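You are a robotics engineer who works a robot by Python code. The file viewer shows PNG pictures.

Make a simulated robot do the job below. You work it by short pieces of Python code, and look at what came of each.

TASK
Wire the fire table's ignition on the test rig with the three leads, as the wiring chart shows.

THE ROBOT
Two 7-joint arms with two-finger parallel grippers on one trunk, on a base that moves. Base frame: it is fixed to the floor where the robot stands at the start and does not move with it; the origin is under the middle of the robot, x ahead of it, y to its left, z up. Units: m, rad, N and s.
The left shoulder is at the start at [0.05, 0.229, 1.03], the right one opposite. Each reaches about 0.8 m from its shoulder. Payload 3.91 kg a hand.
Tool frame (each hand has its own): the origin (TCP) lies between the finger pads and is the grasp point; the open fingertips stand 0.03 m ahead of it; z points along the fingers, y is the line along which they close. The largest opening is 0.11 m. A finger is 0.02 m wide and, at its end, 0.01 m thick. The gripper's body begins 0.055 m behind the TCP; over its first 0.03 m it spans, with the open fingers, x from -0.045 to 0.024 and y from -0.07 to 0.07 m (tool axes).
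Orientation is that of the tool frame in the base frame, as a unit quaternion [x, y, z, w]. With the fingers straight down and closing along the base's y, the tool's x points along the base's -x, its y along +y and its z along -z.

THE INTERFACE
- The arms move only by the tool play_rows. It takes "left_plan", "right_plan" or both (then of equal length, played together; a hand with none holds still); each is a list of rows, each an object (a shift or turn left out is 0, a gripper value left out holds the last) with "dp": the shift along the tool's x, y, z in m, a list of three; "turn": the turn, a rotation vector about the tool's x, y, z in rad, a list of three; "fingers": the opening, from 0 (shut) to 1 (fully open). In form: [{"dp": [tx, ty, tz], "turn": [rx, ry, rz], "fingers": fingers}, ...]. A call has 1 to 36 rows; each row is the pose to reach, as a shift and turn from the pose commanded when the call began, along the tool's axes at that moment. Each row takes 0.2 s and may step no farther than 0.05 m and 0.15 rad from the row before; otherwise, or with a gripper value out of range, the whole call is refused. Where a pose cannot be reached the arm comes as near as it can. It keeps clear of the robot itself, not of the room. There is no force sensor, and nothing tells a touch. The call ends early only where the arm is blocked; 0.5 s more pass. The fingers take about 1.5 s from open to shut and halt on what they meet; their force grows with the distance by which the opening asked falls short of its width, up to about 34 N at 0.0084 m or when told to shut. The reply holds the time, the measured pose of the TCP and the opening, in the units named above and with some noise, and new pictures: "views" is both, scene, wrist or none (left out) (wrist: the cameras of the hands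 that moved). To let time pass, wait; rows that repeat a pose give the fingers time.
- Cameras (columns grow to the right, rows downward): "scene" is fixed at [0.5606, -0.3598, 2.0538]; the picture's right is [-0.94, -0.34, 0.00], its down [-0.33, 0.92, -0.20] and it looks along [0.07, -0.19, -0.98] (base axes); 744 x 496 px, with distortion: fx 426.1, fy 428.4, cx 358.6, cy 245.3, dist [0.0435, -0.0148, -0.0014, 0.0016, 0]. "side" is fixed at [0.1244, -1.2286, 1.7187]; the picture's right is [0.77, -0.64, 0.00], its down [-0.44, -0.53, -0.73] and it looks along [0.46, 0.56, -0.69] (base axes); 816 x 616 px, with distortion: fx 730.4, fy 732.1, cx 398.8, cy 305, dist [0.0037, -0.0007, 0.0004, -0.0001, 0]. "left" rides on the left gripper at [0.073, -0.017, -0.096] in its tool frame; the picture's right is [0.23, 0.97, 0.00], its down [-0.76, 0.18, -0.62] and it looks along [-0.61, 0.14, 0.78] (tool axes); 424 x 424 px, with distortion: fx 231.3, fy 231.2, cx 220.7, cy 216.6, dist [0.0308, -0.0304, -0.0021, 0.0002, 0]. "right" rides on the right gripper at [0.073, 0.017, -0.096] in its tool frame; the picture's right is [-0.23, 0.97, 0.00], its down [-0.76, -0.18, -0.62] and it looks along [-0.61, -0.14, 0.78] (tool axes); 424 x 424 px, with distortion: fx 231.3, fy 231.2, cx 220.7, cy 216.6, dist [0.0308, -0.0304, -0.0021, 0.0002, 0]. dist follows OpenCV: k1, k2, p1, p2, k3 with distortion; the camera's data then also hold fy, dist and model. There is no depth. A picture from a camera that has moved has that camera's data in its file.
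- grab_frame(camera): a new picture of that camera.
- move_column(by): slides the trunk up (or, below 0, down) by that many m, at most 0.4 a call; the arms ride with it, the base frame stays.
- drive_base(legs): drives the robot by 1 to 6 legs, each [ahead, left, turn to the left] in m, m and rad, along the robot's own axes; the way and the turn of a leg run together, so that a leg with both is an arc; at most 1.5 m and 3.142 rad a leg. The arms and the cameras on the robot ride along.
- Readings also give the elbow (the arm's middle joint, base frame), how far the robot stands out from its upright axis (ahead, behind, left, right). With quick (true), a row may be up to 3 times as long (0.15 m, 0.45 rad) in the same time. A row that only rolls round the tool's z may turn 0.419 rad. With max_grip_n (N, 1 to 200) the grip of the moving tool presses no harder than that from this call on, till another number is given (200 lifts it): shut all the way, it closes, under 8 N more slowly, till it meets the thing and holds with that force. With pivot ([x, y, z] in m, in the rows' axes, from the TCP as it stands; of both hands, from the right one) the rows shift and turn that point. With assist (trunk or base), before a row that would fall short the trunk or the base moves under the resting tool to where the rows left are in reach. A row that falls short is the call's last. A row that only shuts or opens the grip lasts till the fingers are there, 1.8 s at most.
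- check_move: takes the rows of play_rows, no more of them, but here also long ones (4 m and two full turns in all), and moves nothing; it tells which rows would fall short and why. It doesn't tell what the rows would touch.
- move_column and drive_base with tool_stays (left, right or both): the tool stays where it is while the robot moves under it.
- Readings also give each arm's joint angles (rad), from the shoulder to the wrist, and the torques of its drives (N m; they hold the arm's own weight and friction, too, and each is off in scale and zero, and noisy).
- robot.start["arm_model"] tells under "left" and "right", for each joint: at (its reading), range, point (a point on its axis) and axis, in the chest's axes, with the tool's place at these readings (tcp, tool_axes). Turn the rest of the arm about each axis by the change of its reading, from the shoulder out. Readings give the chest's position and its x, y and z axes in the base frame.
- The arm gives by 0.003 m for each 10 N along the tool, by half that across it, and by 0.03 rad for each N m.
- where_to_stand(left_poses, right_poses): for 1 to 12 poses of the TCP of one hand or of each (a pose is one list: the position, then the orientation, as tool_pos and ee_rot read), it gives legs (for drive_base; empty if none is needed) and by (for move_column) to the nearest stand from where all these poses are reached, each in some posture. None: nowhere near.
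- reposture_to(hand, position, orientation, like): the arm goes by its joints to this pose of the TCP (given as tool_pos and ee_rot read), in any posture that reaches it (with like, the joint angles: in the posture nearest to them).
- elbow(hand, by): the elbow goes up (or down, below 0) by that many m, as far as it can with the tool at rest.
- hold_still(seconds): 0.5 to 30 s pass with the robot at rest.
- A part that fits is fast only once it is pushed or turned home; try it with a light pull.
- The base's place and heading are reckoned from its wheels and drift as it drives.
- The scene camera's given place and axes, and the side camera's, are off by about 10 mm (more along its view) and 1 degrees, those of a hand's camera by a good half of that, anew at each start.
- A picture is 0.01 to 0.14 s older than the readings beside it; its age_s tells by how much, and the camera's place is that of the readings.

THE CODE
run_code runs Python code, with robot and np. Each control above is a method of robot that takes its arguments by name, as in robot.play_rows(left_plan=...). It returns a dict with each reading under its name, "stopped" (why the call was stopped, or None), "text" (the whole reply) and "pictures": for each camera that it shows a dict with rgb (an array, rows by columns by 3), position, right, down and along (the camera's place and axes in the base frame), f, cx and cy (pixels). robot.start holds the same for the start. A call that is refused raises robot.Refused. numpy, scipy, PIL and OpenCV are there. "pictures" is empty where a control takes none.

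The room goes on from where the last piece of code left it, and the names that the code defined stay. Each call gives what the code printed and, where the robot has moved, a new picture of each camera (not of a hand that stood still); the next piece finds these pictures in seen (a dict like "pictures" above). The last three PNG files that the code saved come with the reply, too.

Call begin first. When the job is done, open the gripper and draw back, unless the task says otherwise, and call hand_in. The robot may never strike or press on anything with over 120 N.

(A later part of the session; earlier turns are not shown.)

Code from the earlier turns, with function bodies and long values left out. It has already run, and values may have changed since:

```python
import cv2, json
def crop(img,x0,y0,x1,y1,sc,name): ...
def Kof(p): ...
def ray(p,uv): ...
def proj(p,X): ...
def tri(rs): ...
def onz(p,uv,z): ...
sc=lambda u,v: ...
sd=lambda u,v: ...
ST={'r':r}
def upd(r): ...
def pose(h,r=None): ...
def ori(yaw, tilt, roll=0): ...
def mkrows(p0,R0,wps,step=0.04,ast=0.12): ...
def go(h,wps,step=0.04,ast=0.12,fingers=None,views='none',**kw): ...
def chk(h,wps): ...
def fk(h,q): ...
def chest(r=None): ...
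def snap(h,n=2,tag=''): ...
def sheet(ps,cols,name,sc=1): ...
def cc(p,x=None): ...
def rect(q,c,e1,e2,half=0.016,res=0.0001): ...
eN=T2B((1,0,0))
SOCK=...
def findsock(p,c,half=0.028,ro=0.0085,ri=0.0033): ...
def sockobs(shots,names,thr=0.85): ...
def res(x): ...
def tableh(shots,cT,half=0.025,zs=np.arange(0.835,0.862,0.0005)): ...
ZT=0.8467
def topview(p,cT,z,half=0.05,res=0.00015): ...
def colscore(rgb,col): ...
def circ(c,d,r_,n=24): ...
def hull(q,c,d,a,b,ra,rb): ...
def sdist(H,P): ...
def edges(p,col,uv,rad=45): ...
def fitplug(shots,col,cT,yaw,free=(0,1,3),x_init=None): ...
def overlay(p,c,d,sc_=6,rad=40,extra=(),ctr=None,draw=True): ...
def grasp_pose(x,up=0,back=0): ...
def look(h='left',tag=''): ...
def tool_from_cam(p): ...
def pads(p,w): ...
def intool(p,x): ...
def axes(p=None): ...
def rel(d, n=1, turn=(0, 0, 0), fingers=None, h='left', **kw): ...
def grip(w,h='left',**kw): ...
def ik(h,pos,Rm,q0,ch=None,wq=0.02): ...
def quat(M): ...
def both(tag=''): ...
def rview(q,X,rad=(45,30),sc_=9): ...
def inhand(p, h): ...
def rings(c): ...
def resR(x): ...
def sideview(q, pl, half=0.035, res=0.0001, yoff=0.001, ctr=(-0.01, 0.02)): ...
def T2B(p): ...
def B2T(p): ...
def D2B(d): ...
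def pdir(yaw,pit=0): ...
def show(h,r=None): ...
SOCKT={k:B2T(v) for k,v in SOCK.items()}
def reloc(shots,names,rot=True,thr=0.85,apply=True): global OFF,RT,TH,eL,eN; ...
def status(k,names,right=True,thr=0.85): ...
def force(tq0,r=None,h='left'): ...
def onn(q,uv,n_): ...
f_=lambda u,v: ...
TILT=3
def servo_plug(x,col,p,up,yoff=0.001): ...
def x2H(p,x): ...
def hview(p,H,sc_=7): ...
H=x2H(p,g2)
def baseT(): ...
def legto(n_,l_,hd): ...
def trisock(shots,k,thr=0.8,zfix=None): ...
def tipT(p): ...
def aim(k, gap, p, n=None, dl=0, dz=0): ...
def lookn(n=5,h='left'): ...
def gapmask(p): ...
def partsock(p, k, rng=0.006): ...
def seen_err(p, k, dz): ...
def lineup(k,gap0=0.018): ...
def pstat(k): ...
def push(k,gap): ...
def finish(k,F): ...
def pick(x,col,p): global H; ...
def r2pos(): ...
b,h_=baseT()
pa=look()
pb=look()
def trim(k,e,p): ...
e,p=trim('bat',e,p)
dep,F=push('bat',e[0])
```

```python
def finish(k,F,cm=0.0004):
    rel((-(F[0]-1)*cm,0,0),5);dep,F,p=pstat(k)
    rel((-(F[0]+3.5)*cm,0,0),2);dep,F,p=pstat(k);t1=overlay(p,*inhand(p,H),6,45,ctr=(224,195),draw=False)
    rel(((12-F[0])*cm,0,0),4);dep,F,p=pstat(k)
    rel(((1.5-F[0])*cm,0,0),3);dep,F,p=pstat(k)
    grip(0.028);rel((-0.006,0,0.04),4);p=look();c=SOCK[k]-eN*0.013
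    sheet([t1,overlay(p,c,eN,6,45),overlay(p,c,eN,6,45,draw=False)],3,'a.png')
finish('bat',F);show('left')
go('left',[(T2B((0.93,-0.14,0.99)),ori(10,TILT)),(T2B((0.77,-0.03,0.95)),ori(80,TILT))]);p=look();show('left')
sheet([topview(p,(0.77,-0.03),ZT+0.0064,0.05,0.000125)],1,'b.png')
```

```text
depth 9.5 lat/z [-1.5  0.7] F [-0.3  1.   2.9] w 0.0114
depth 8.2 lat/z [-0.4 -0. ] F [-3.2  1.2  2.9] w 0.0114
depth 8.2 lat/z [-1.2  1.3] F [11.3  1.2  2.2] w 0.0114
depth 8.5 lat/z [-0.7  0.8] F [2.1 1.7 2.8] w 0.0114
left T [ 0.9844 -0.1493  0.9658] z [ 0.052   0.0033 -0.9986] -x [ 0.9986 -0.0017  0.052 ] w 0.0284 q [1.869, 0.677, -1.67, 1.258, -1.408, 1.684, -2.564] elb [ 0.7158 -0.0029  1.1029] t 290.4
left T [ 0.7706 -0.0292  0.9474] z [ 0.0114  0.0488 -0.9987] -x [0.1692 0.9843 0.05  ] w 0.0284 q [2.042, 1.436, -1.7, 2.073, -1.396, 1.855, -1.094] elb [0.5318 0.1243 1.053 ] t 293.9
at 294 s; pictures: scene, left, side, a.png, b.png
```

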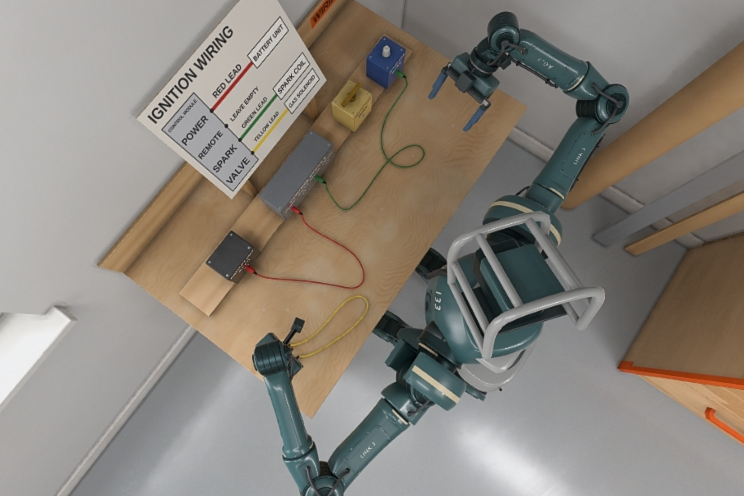

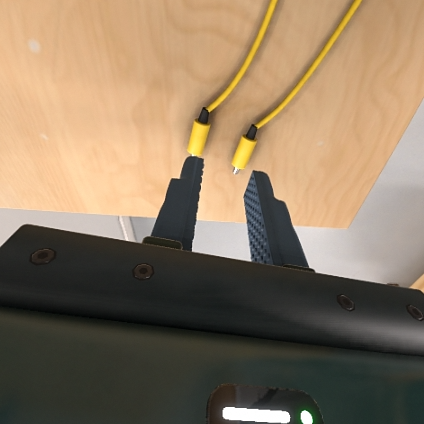

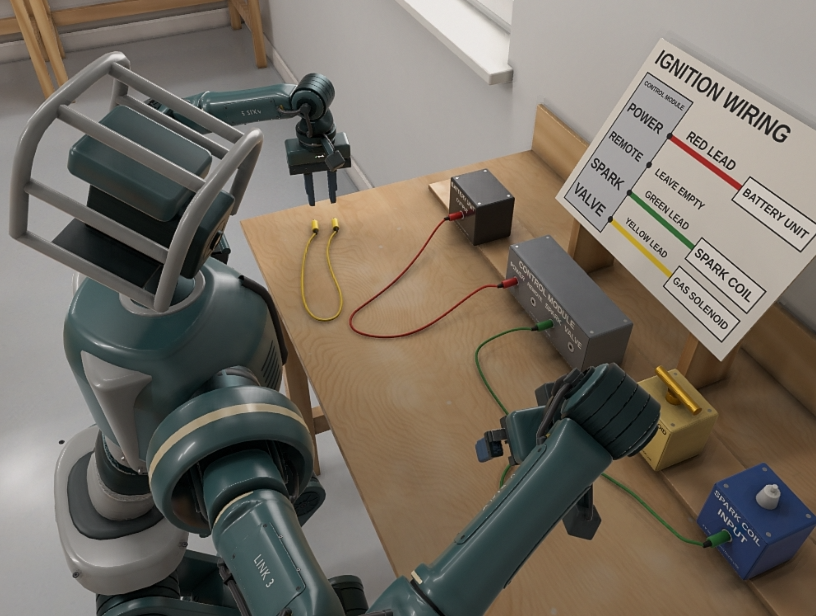

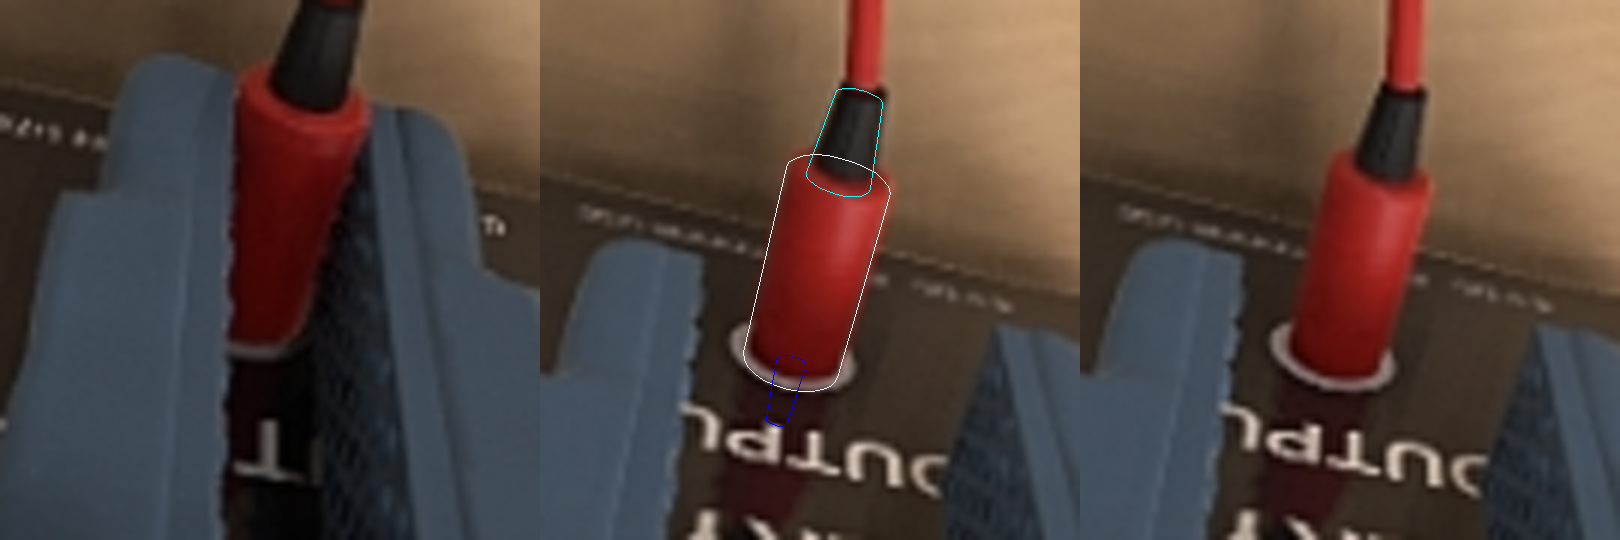

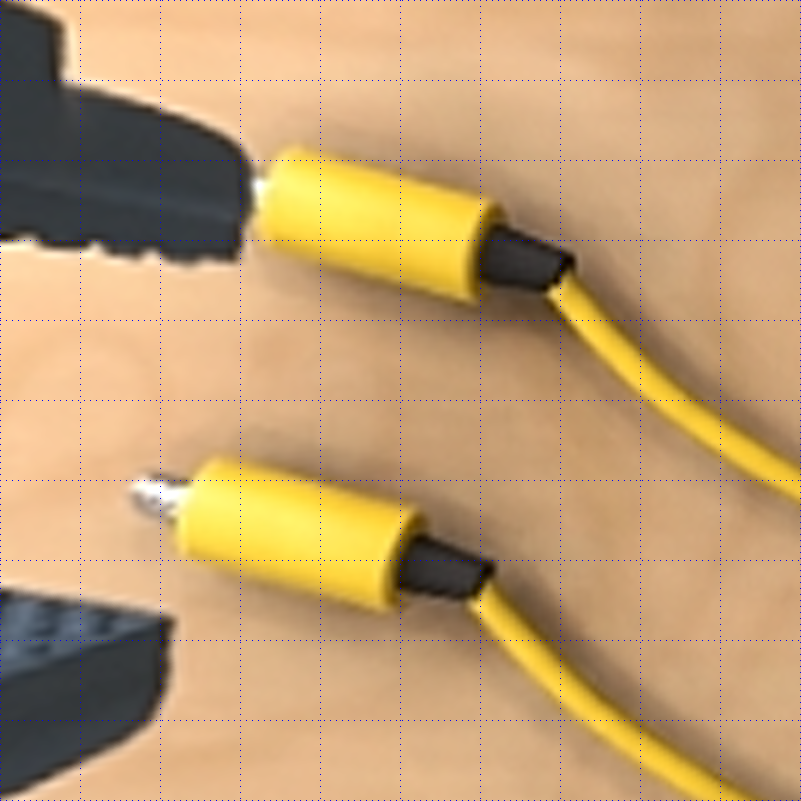

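```python
_cs=colscore
def colscore(rgb,col):
    if col=='yellow':
        im=rgb.astype(np.float32);return ((im[...,1]-im[...,2])/(im.sum(2)+15)-0.165)*6
    return _cs(rgb,col)
y1=np.array([0.792,-0.0275,0,np.radians(76)]);DZ=0.0269;AL=0.0025
go('left',[grasp_pose(y1,0.03)]);p=look();show('left')
y1,e,n_=fitplug([p],'yellow',y1[:2],y1[3]);print(y1,e,n_,intool(p,y1))
sheet([overlay(p,T2B(y1[:3]),pdir(y1[3]),6,50)],1,'b.png')
assert e<0.45 and n_[0]>70
p=pick(y1,'yellow',p)
```

```text
left T [ 0.7903 -0.0287  0.9118] z [ 0.0175  0.0526 -0.9985] -x [0.2461 0.9677 0.0553] w 0.0284 q [1.951, 1.412, -1.742, 2.046, -1.475, 1.744, -1.19] elb [0.5414 0.1238 1.0496] t 295.2
[ 0.7925 -0.0299  0.8531  1.2908  0.      0.026   0.0064] 0.41076243912274324 [109] (array([ 0.0009, -0.001 , -0.0565]), np.float64(-1.7476014789172694))
fit [ 0.7925 -0.0281  0.8531  1.2966] 0.46 [117] (array([ 0.0044,  0.0013, -0.0362]), np.float64(0.09534834105602256)) [7.85, -3.28, 5.65, -0.94, 0.02, -0.01, 0.02]
fit [ 0.791  -0.0275  0.8531  1.2907] 0.49 [122] (array([ 0.0029,  0.0015, -0.0321]), np.float64(-0.2917993916242124)) [7.33, -3.01, 5.68, -0.79, 0.02, 0.0, 0.01]
fit [ 0.7925 -0.0266  0.8531  1.2847] 0.5 [118] (array([ 0.0027,  0.0009, -0.0301]), np.float64(-0.6337256930400603)) [7.4, -3.25, 5.74, -0.86, 0.01, -0.01, 0.01]
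fit [ 0.792  -0.0251  0.8531  1.283 ] 0.51 [121] (array([ 0.0024,  0.0017, -0.028 ]), np.float64(0.21318801333313692)) [6.89, -2.73, 5.24, -1.06, -0.2, 0.08, 0.02]
heights [0.0265 0.0268 0.0274 0.028 ]
H [-0.0004  0.0015  0.0272 -0.0523  0.    ]
[6.77, -3.68, 5.26, -0.93, -0.12, -0.35, 0.03] 0.0116
left T [ 0.7931 -0.0308  0.9205] z [ 0.0186  0.0494 -0.9986] -x [0.2884 0.9561 0.0526] w 0.0116 q [1.92, 1.405, -1.695, 2.037, -1.471, 1.756, -1.234] elb [0.5403 0.121  1.0578] t 303.0
at 303 s; pictures: scene, left, side, b.png, a.png
```

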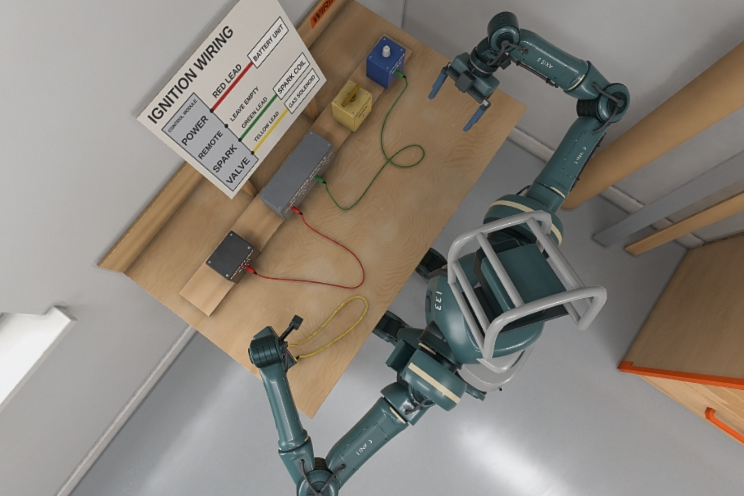

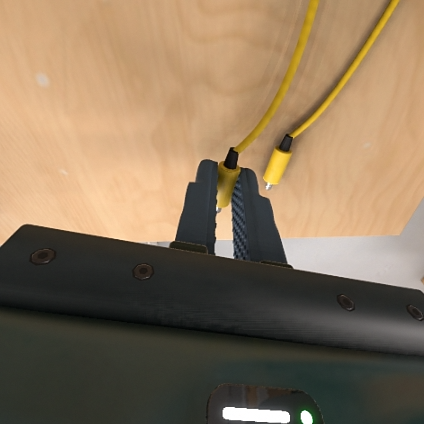

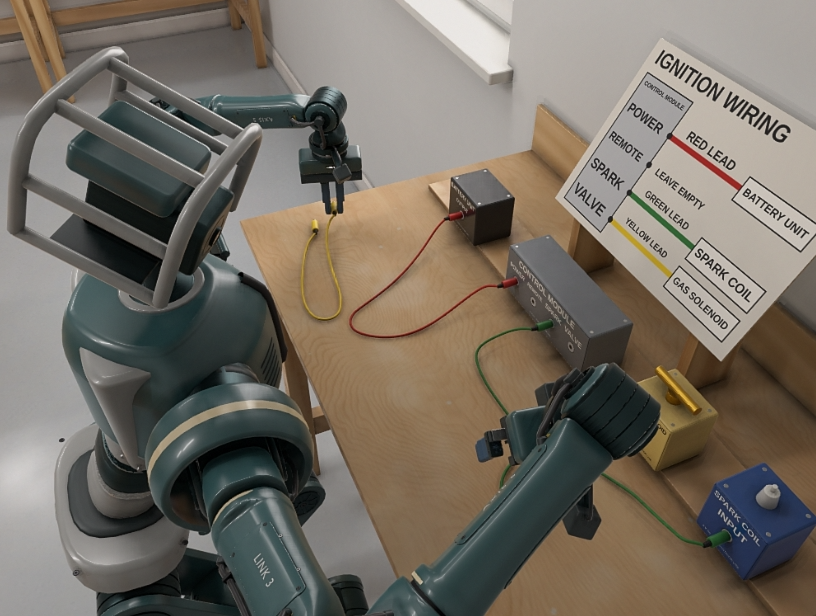

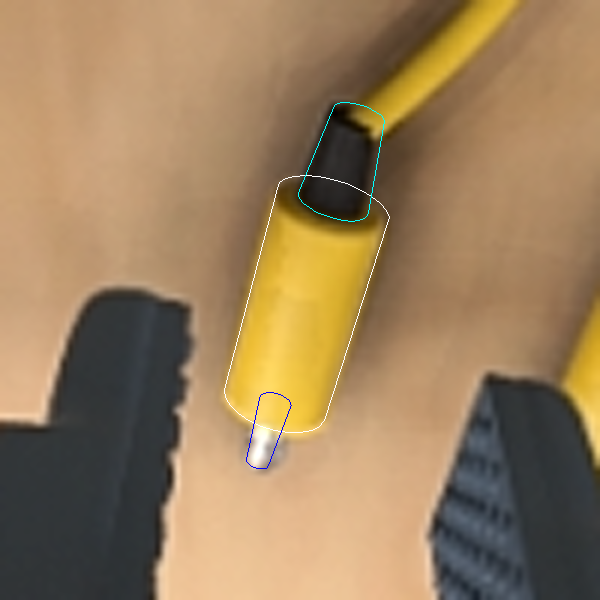

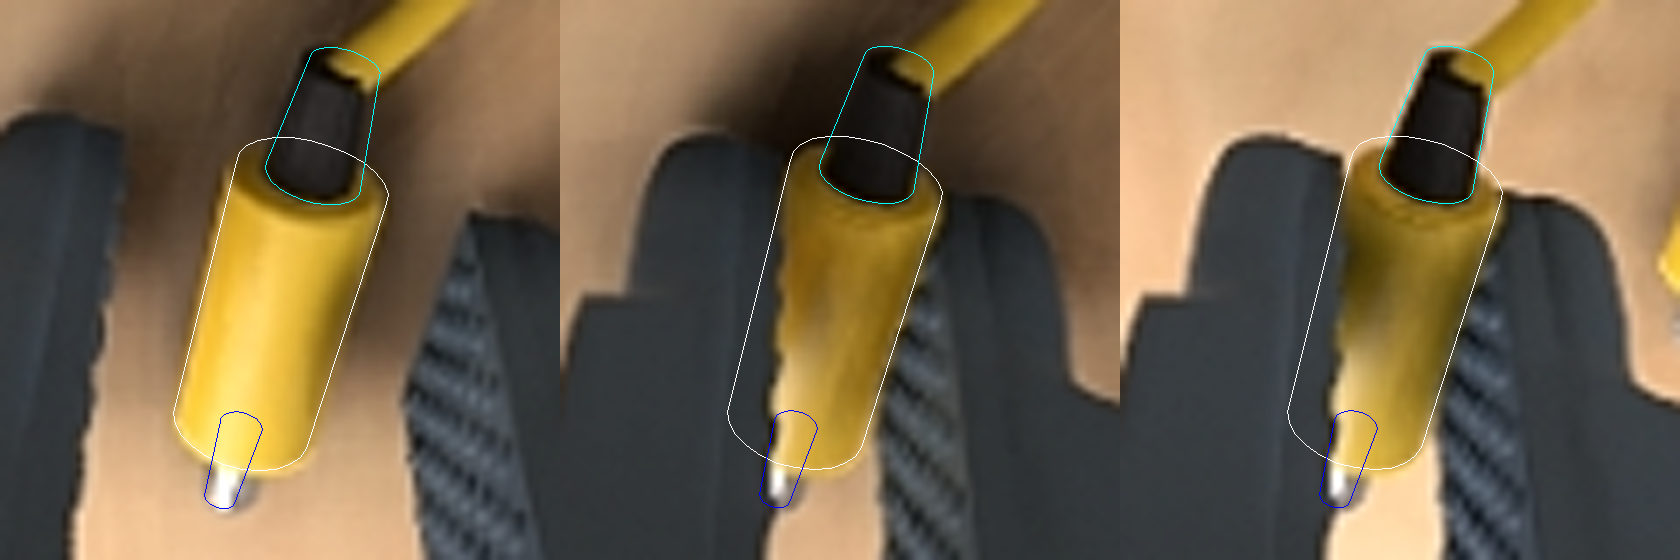

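```python
H[0]=-0.0009
def fixed():
    return robot.grab_frame(camera='scene')['pictures']['scene']['rgb'],robot.grab_frame(camera='side')['pictures']['side']['rgb']
W=[(T2B((0.80,-0.06,1.0)),ori(74,TILT)),(T2B((0.82,-0.14,1.05)),ori(62,TILT)),(T2B((0.85,-0.26,1.05)),ori(35,TILT)),(T2B((0.88,-0.40,1.02)),ori(10,TILT))]
print(chk('left',W)['text']);ims=[]
for w in W[:2]:
    go('left',[w],step=0.015,ast=0.06);show('left');a_,b_=fixed();ims+= [cv2.resize(a_[220:420,240:440],(400,400)),cv2.resize(b_[130:380,230:480],(400,400))]
sheet(ims,2,'a.png',1.3)
```

```text
every row is in reach
left T [ 0.7989 -0.0587  0.9981] z [ 0.0138  0.0538 -0.9985] -x [0.2688 0.9616 0.0555] w 0.0116 q [2.019, 1.255, -1.571, 1.951, -1.325, 1.936, -1.119] elb [0.5752 0.1059 1.0827] t 304.7
left T [ 0.8225 -0.1397  1.0513] z [ 0.0207  0.0476 -0.9987] -x [0.4741 0.879  0.0517] w 0.0116 q [2.197, 0.976, -1.679, 1.834, -1.162, 1.894, -1.171] elb [0.6318 0.0644 1.1445] t 306.6
at 307 s; pictures: scene, left, side, a.png
```

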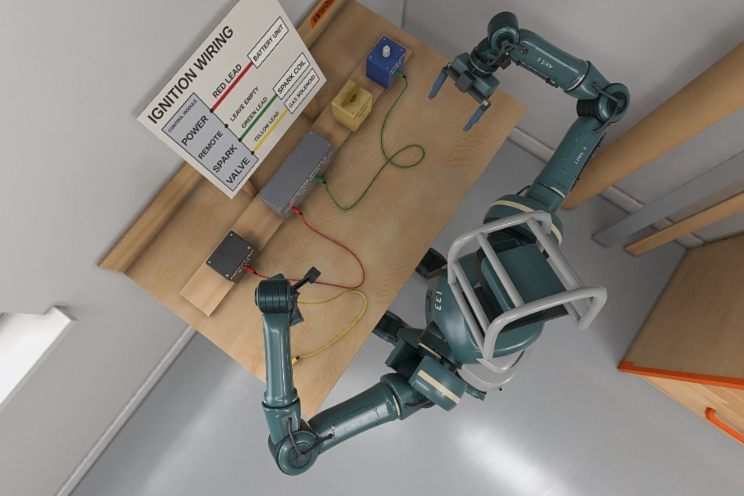

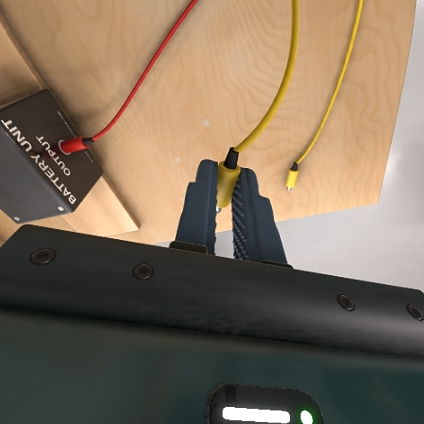

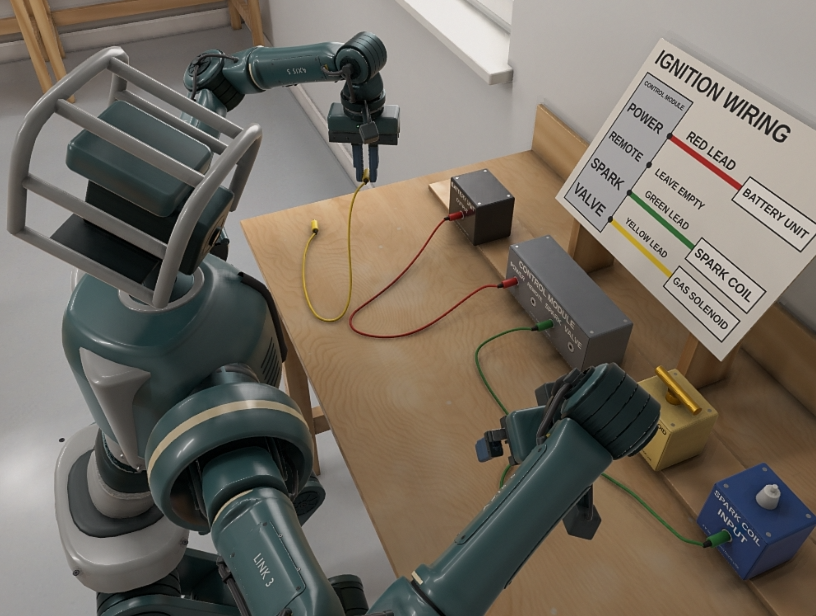

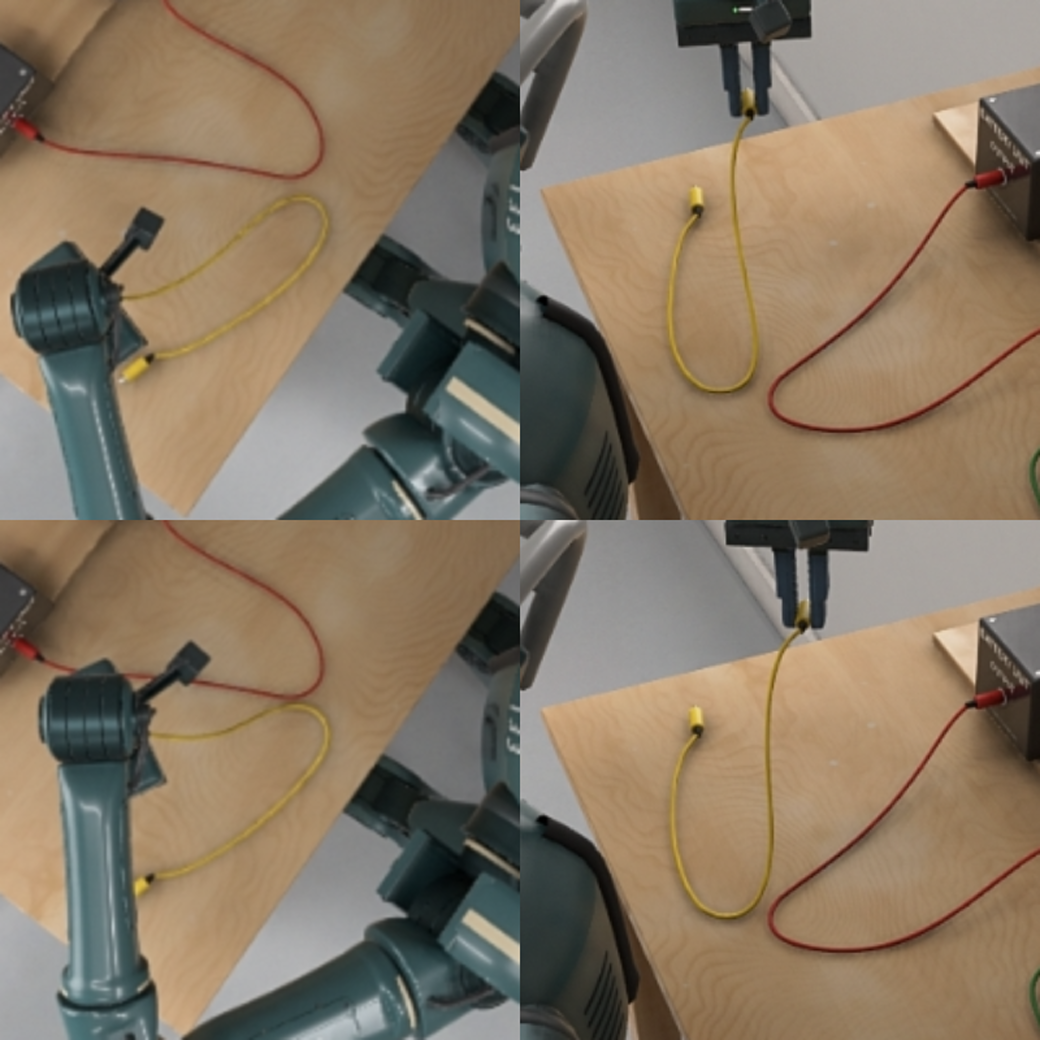

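```python
ims=[]
for w in W[2:]:
    go('left',[w],step=0.015,ast=0.06);show('left');a_,b_=fixed();ims+= [cv2.resize(a_[170:420,200:450],(500,500)),cv2.resize(b_[130:430,230:530],(500,500))]
sheet(ims,2,'a.png',1.1)
```

```text
left T [ 0.8481 -0.2618  1.0505] z [ 0.0478  0.0297 -0.9984] -x [0.8155 0.5761 0.0562] w 0.0116 q [2.108, 0.641, -1.604, 1.724, -1.152, 1.791, -1.414] elb [ 0.6989 -0.012   1.1681] t 308.9
left T [ 0.8796 -0.3985  1.0185] z [ 0.0539  0.0063 -0.9985] -x [0.9839 0.1702 0.0542] w 0.0116 q [2.004, 0.237, -1.593, 1.44, -1.215, 1.688, -1.754] elb [ 0.7513 -0.1265  1.1612] t 311.2
at 311 s; pictures: scene, left, side, a.png
```

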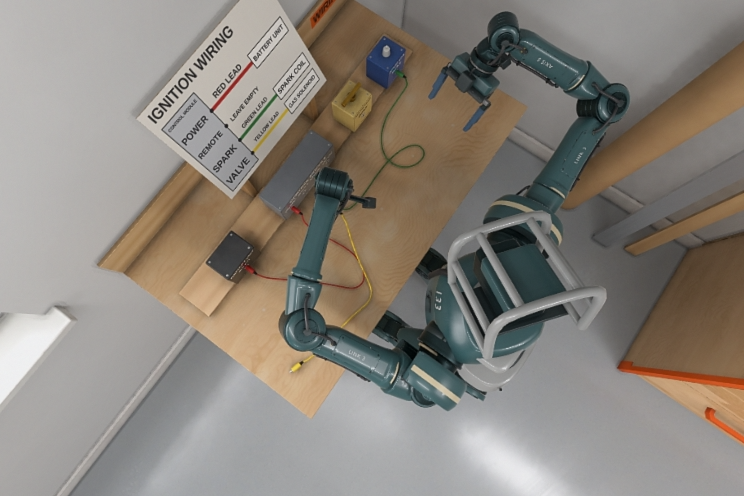

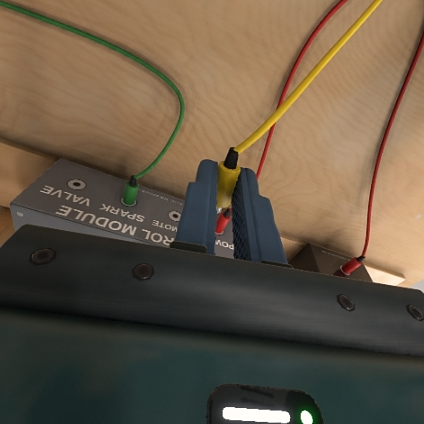

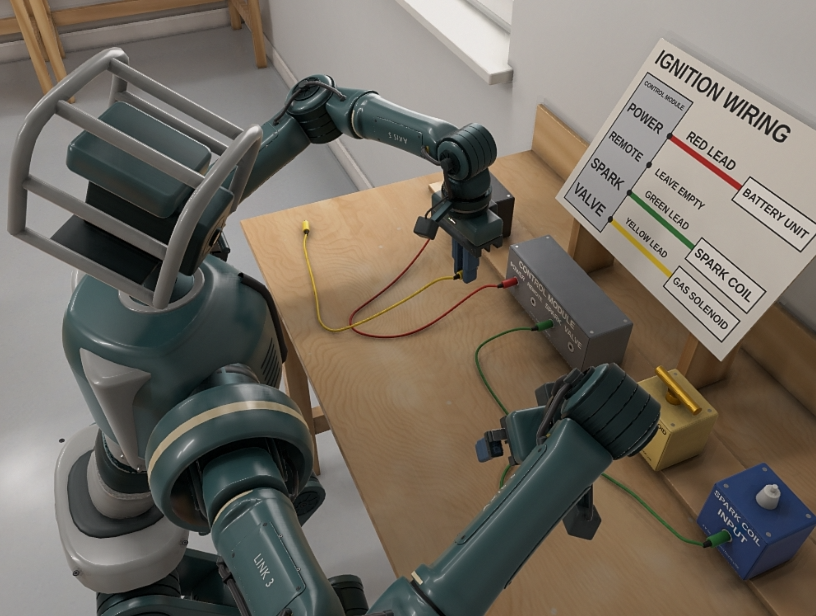

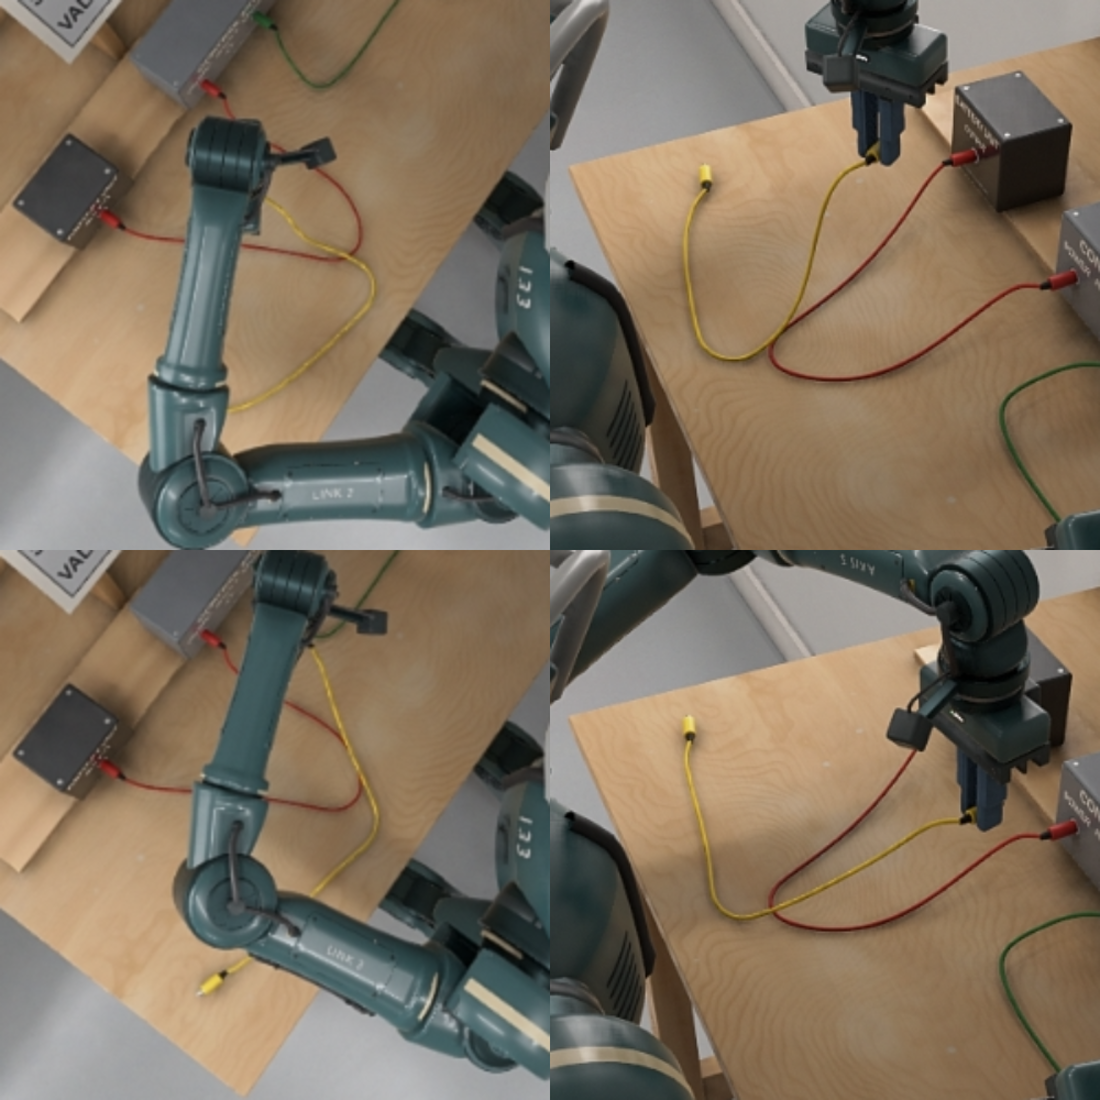

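```python
go('left',[(T2B((0.89,-0.46,0.99)),ori(0,TILT))],step=0.015,ast=0.06);show('left')
r=upd(robot.drive_base(legs=legto(0.42,-0.60,-15),tool_stays='left'));print(baseT());show('left');show('right')
ims=[]
for w in[(T2B((0.89,-0.55,0.98)),ori(0,TILT)),(T2B((0.92,-0.65,0.96)),ori(0,TILT))]:
    go('left',[w],step=0.015,ast=0.06);show('left');a_,b_=fixed();ims+= [cv2.resize(a_[130:400,200:470],(540,540)),cv2.resize(b_[180:500,260:580],(540,540))]
pa=look();sheet(ims,2,'a.png',1)
```

```text
left T [ 0.8907 -0.4594  0.9913] z [ 0.0478  0.0048 -0.9988] -x [0.9989 0.0003 0.0478] w 0.0116 q [1.937, 0.044, -1.599, 1.258, -1.264, 1.66, -1.92] elb [ 0.7646 -0.1873  1.1419] t 312.7
(array([ 0.4242, -0.5998]), np.float64(-0.25568315526898566))
left T [ 0.8895 -0.4557  0.9918] z [ 0.0523  0.0015 -0.9986] -x [0.9986 0.0043 0.0523] w 0.0116 q [1.997, 1.0, -1.614, 1.906, -1.295, 1.773, -1.957] elb [ 0.7512 -0.1928  1.1093] t 319.6
right T [ 0.6766 -1.0357  1.089 ] z [ 0.218   0.456  -0.8629] -x [0.3726 0.7783 0.5055] w 0.1098 q [-0.035, 1.862, 0.508, 1.742, -0.721, 1.665, 2.204] elb [ 0.359  -1.1258  1.1327] t 319.6
left T [ 0.8899 -0.5504  0.9814] z [ 0.0523  0.0015 -0.9986] -x [0.9986 0.0043 0.0523] w 0.0116 q [1.946, 0.728, -1.616, 1.813, -1.3, 1.691, -1.789] elb [ 0.7969 -0.2641  1.1242] t 321.4
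left T [ 0.9228 -0.6505  0.9575] z [ 0.0503  0.0009 -0.9987] -x [ 0.9987 -0.0079  0.0503] w 0.0116 q [1.862, 0.403, -1.628, 1.492, -1.358, 1.639, -1.803] elb [ 0.829  -0.3621  1.1192] t 323.8
at 324 s; pictures: scene, right, left, side, a.png
```

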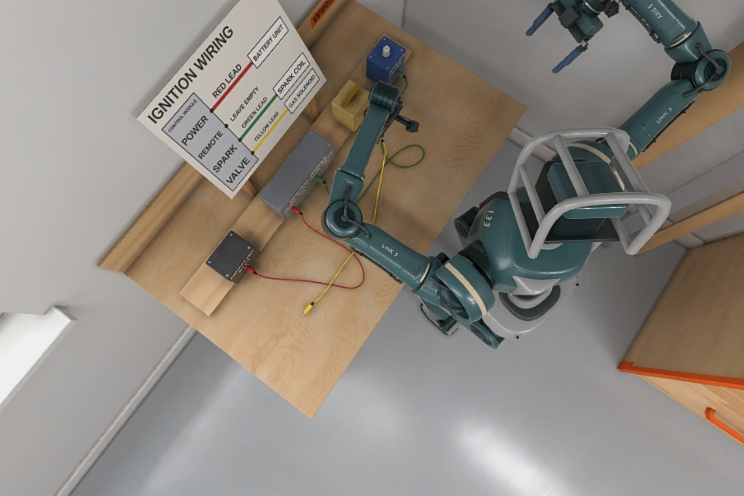

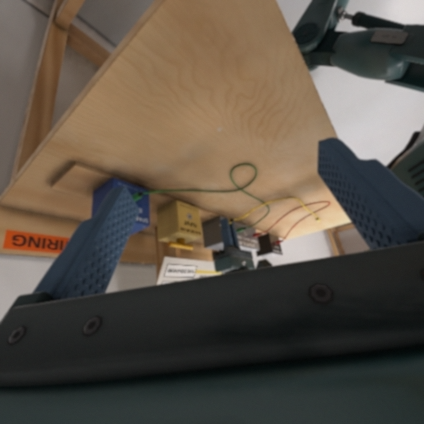

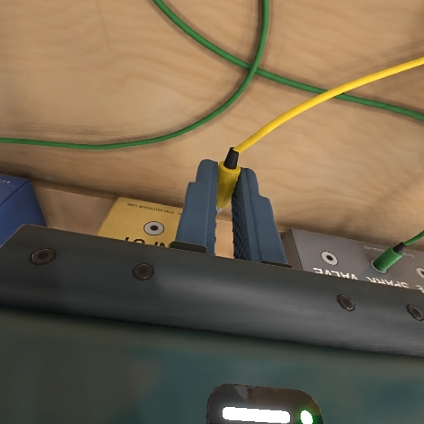

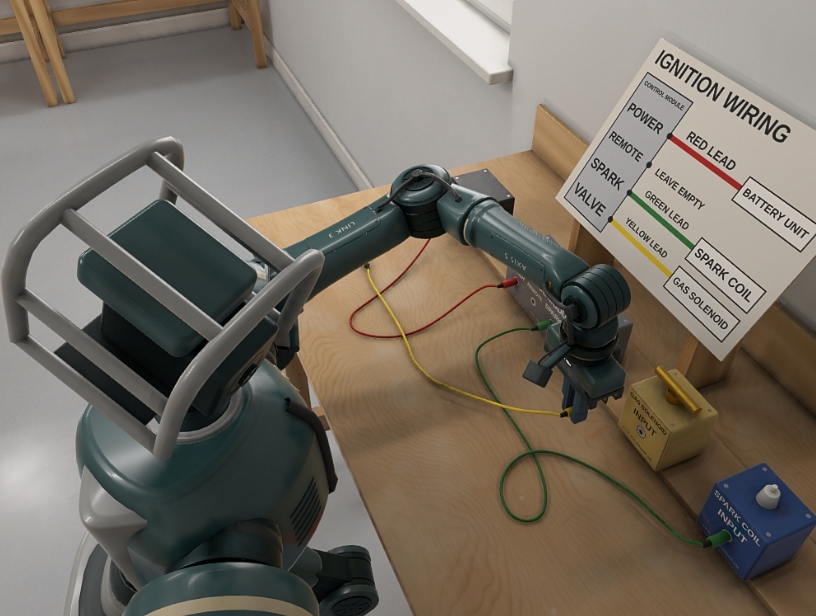

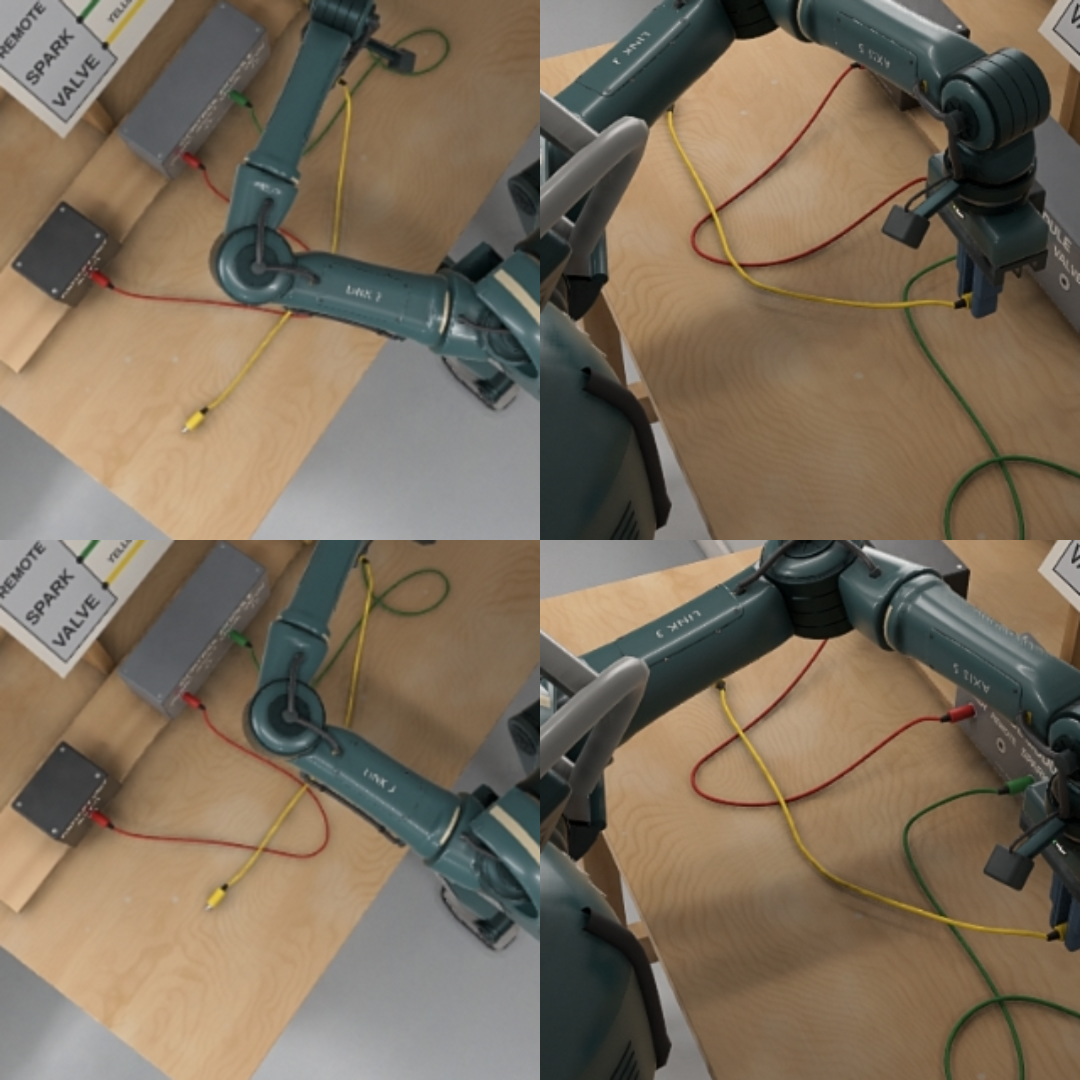

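```python
ims=[]
for w in[(T2B((0.94,-0.70,0.96)),ori(0,TILT)),(T2B((0.95,-0.735,0.96)),ori(0,TILT)),(T2B((0.955,-0.76,0.95)),ori(0,TILT))]:
    go('left',[w],step=0.008,ast=0.06);show('left');a_,b_=fixed();ims+= [cv2.resize(a_[195:345,235:385],(450,450),interpolation=cv2.INTER_CUBIC),cv2.resize(b_[230:410,330:510],(450,450),interpolation=cv2.INTER_CUBIC)]
pb=look();sheet(ims[0::2]+ims[1::2],3,'a.png',1)
```

```text
left T [ 0.9384 -0.7006  0.9613] z [ 0.0551 -0.0041 -0.9985] -x [0.9985 0.0044 0.0551] w 0.0116 q [1.847, 0.23, -1.625, 1.265, -1.37, 1.641, -1.847] elb [ 0.8284 -0.4172  1.118 ] t 326.2
left T [ 0.9499 -0.7345  0.9594] z [ 0.0503  0.0009 -0.9987] -x [ 0.9987 -0.0079  0.0503] w 0.0116 q [1.831, 0.094, -1.627, 1.066, -1.379, 1.651, -1.922] elb [ 0.8245 -0.4588  1.1146] t 327.6
left T [ 0.9556 -0.7592  0.9496] z [ 0.0526 -0.0006 -0.9986] -x [0.9986 0.0004 0.0526] w 0.0116 q [1.806, -0.003, -1.635, 0.929, -1.391, 1.641, -1.953] elb [ 0.8173 -0.4902  1.1055] t 329.4
at 330 s; pictures: scene, left, side, a.png
```

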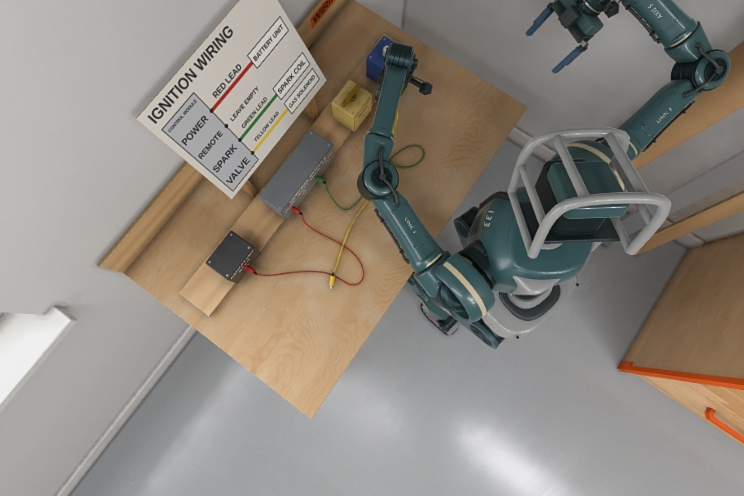

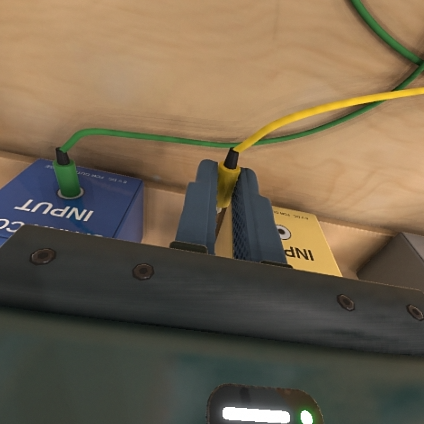

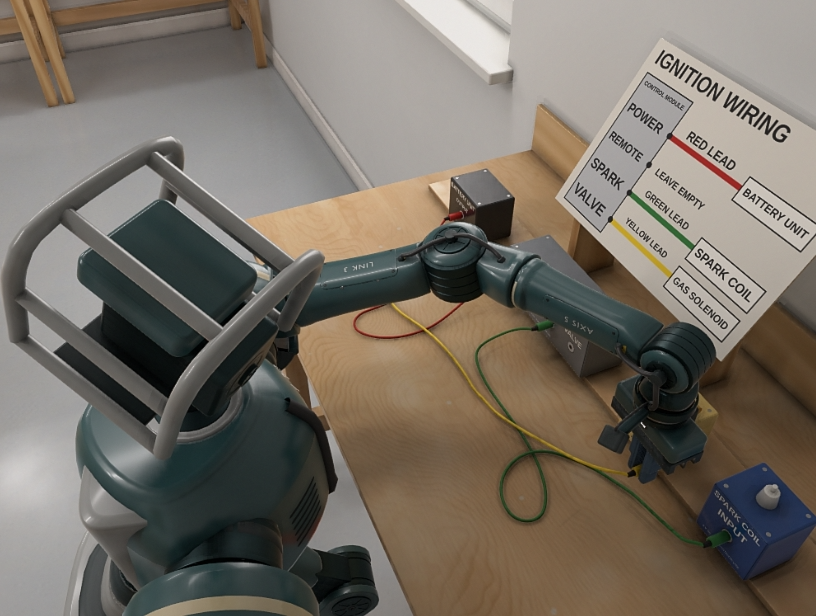

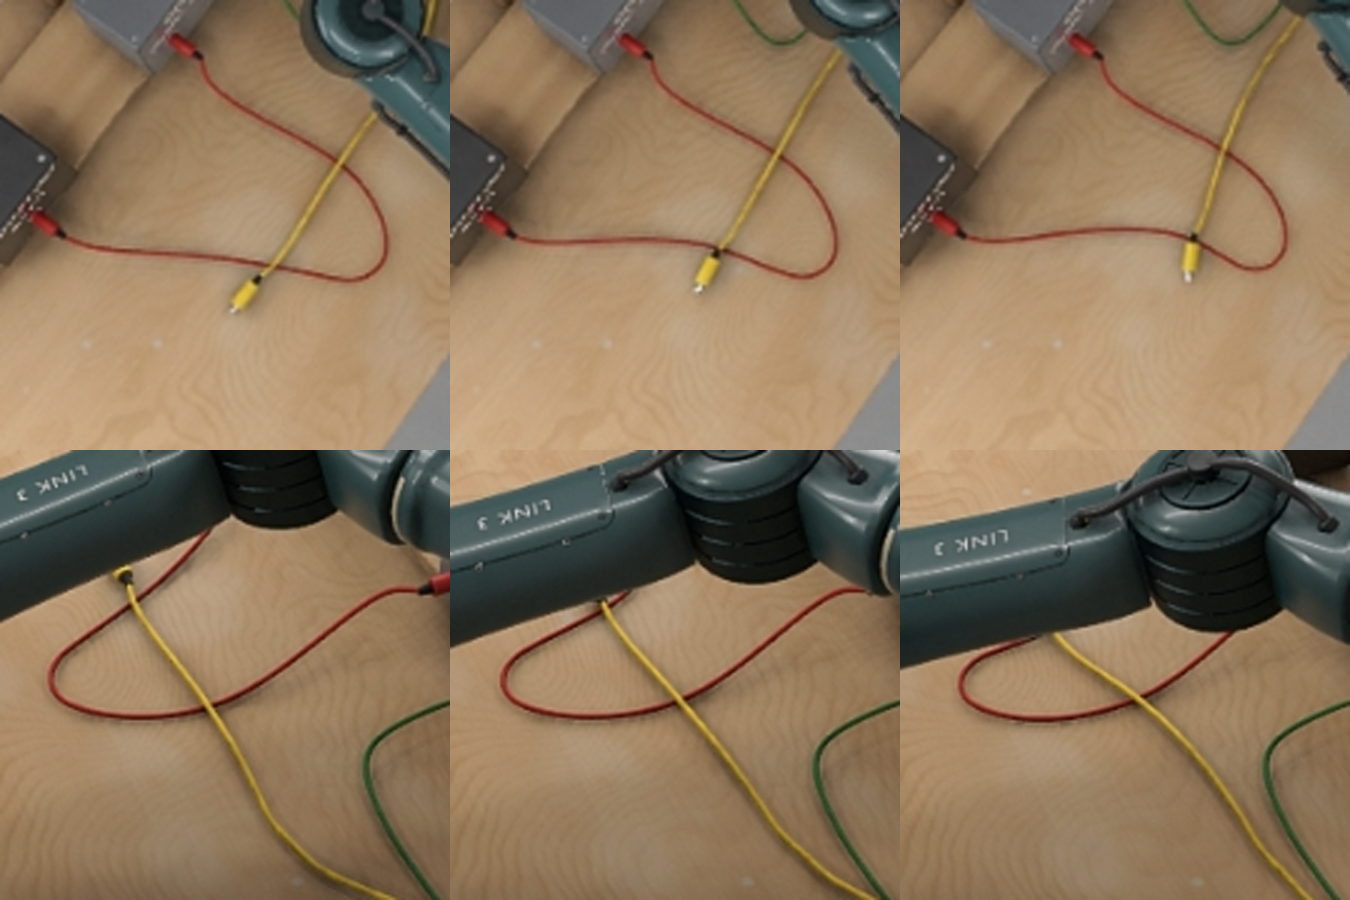

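```python
go('left',[(T2B((0.96,-0.655,0.93)),ori(0,TILT))],step=0.012);pc=look();show('left')
for p_ in(pa,pc):
    for k in('sol','valve'):
        uv,sc_,X=findsock(p_,SOCK[k]);print(k,round(float(sc_),2),None if uv is None else B2T(onz(cc(p_),uv,0.897)))
reloc([pa,pc],['sol','valve'],rot=False,thr=0.68)
e,p=lineup('sol');show('left')
```

```text
left T [ 0.959  -0.6542  0.9306] z [ 0.0526 -0.0006 -0.9986] -x [0.9986 0.0004 0.0526] w 0.0116 q [1.82, 0.358, -1.679, 1.34, -1.388, 1.587, -1.911] elb [ 0.8301 -0.3802  1.1022] t 333.2
sol 0.76 [ 1.0055 -0.6962  0.897 ]
valve 0.91 [ 1.0048 -0.5215  0.897 ]
sol 0.78 [ 1.0065 -0.6962  0.897 ]
valve 0.9 [ 1.006  -0.5207  0.897 ]
[(0, 'sol', 0.76), (0, 'valve', 0.91), (1, 'sol', 0.78), (1, 'valve', 0.9)]
shift T [-0.0019  0.0022 -0.0004] rot -4.283402594848506e-06 res [-0.2  0.8  0.2  0.2 -0.1  0.   0.1 -0.8 -0.3 -0. ]
dz [ 1.2 -0.3  0.8 -0.3]
[18.7  0.4  0.3] [ 1.0088 -0.6983  0.8965] 10.1 [ 1.      0.0003 -0.0007]
[16.1  1.   0.3] [ 1.0091 -0.6983  0.898 ] 10.7 [1.     0.0011 0.0013]
[14.   0.6  0.3] [ 1.0104 -0.6975  0.8968] 10.3 [1.     0.     0.0008]
[10.2  1.3  0.3] [ 1.008  -0.6977  0.898 ] 12.6 [ 1.      0.0024 -0.0013]
now [6.3 0.2 0. ] z by pose -1.2 [ 1.0095 -0.6978  0.8985]
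left T [ 0.9782 -0.7002  0.9248] z [ 0.0526 -0.0006 -0.9986] -x [0.9986 0.0004 0.0526] w 0.0116 q [1.789, 0.197, -1.677, 1.115, -1.398, 1.588, -1.974] elb [ 0.8329 -0.4302  1.0984] t 341.3
at 341 s; pictures: scene, left, side, a.png
```

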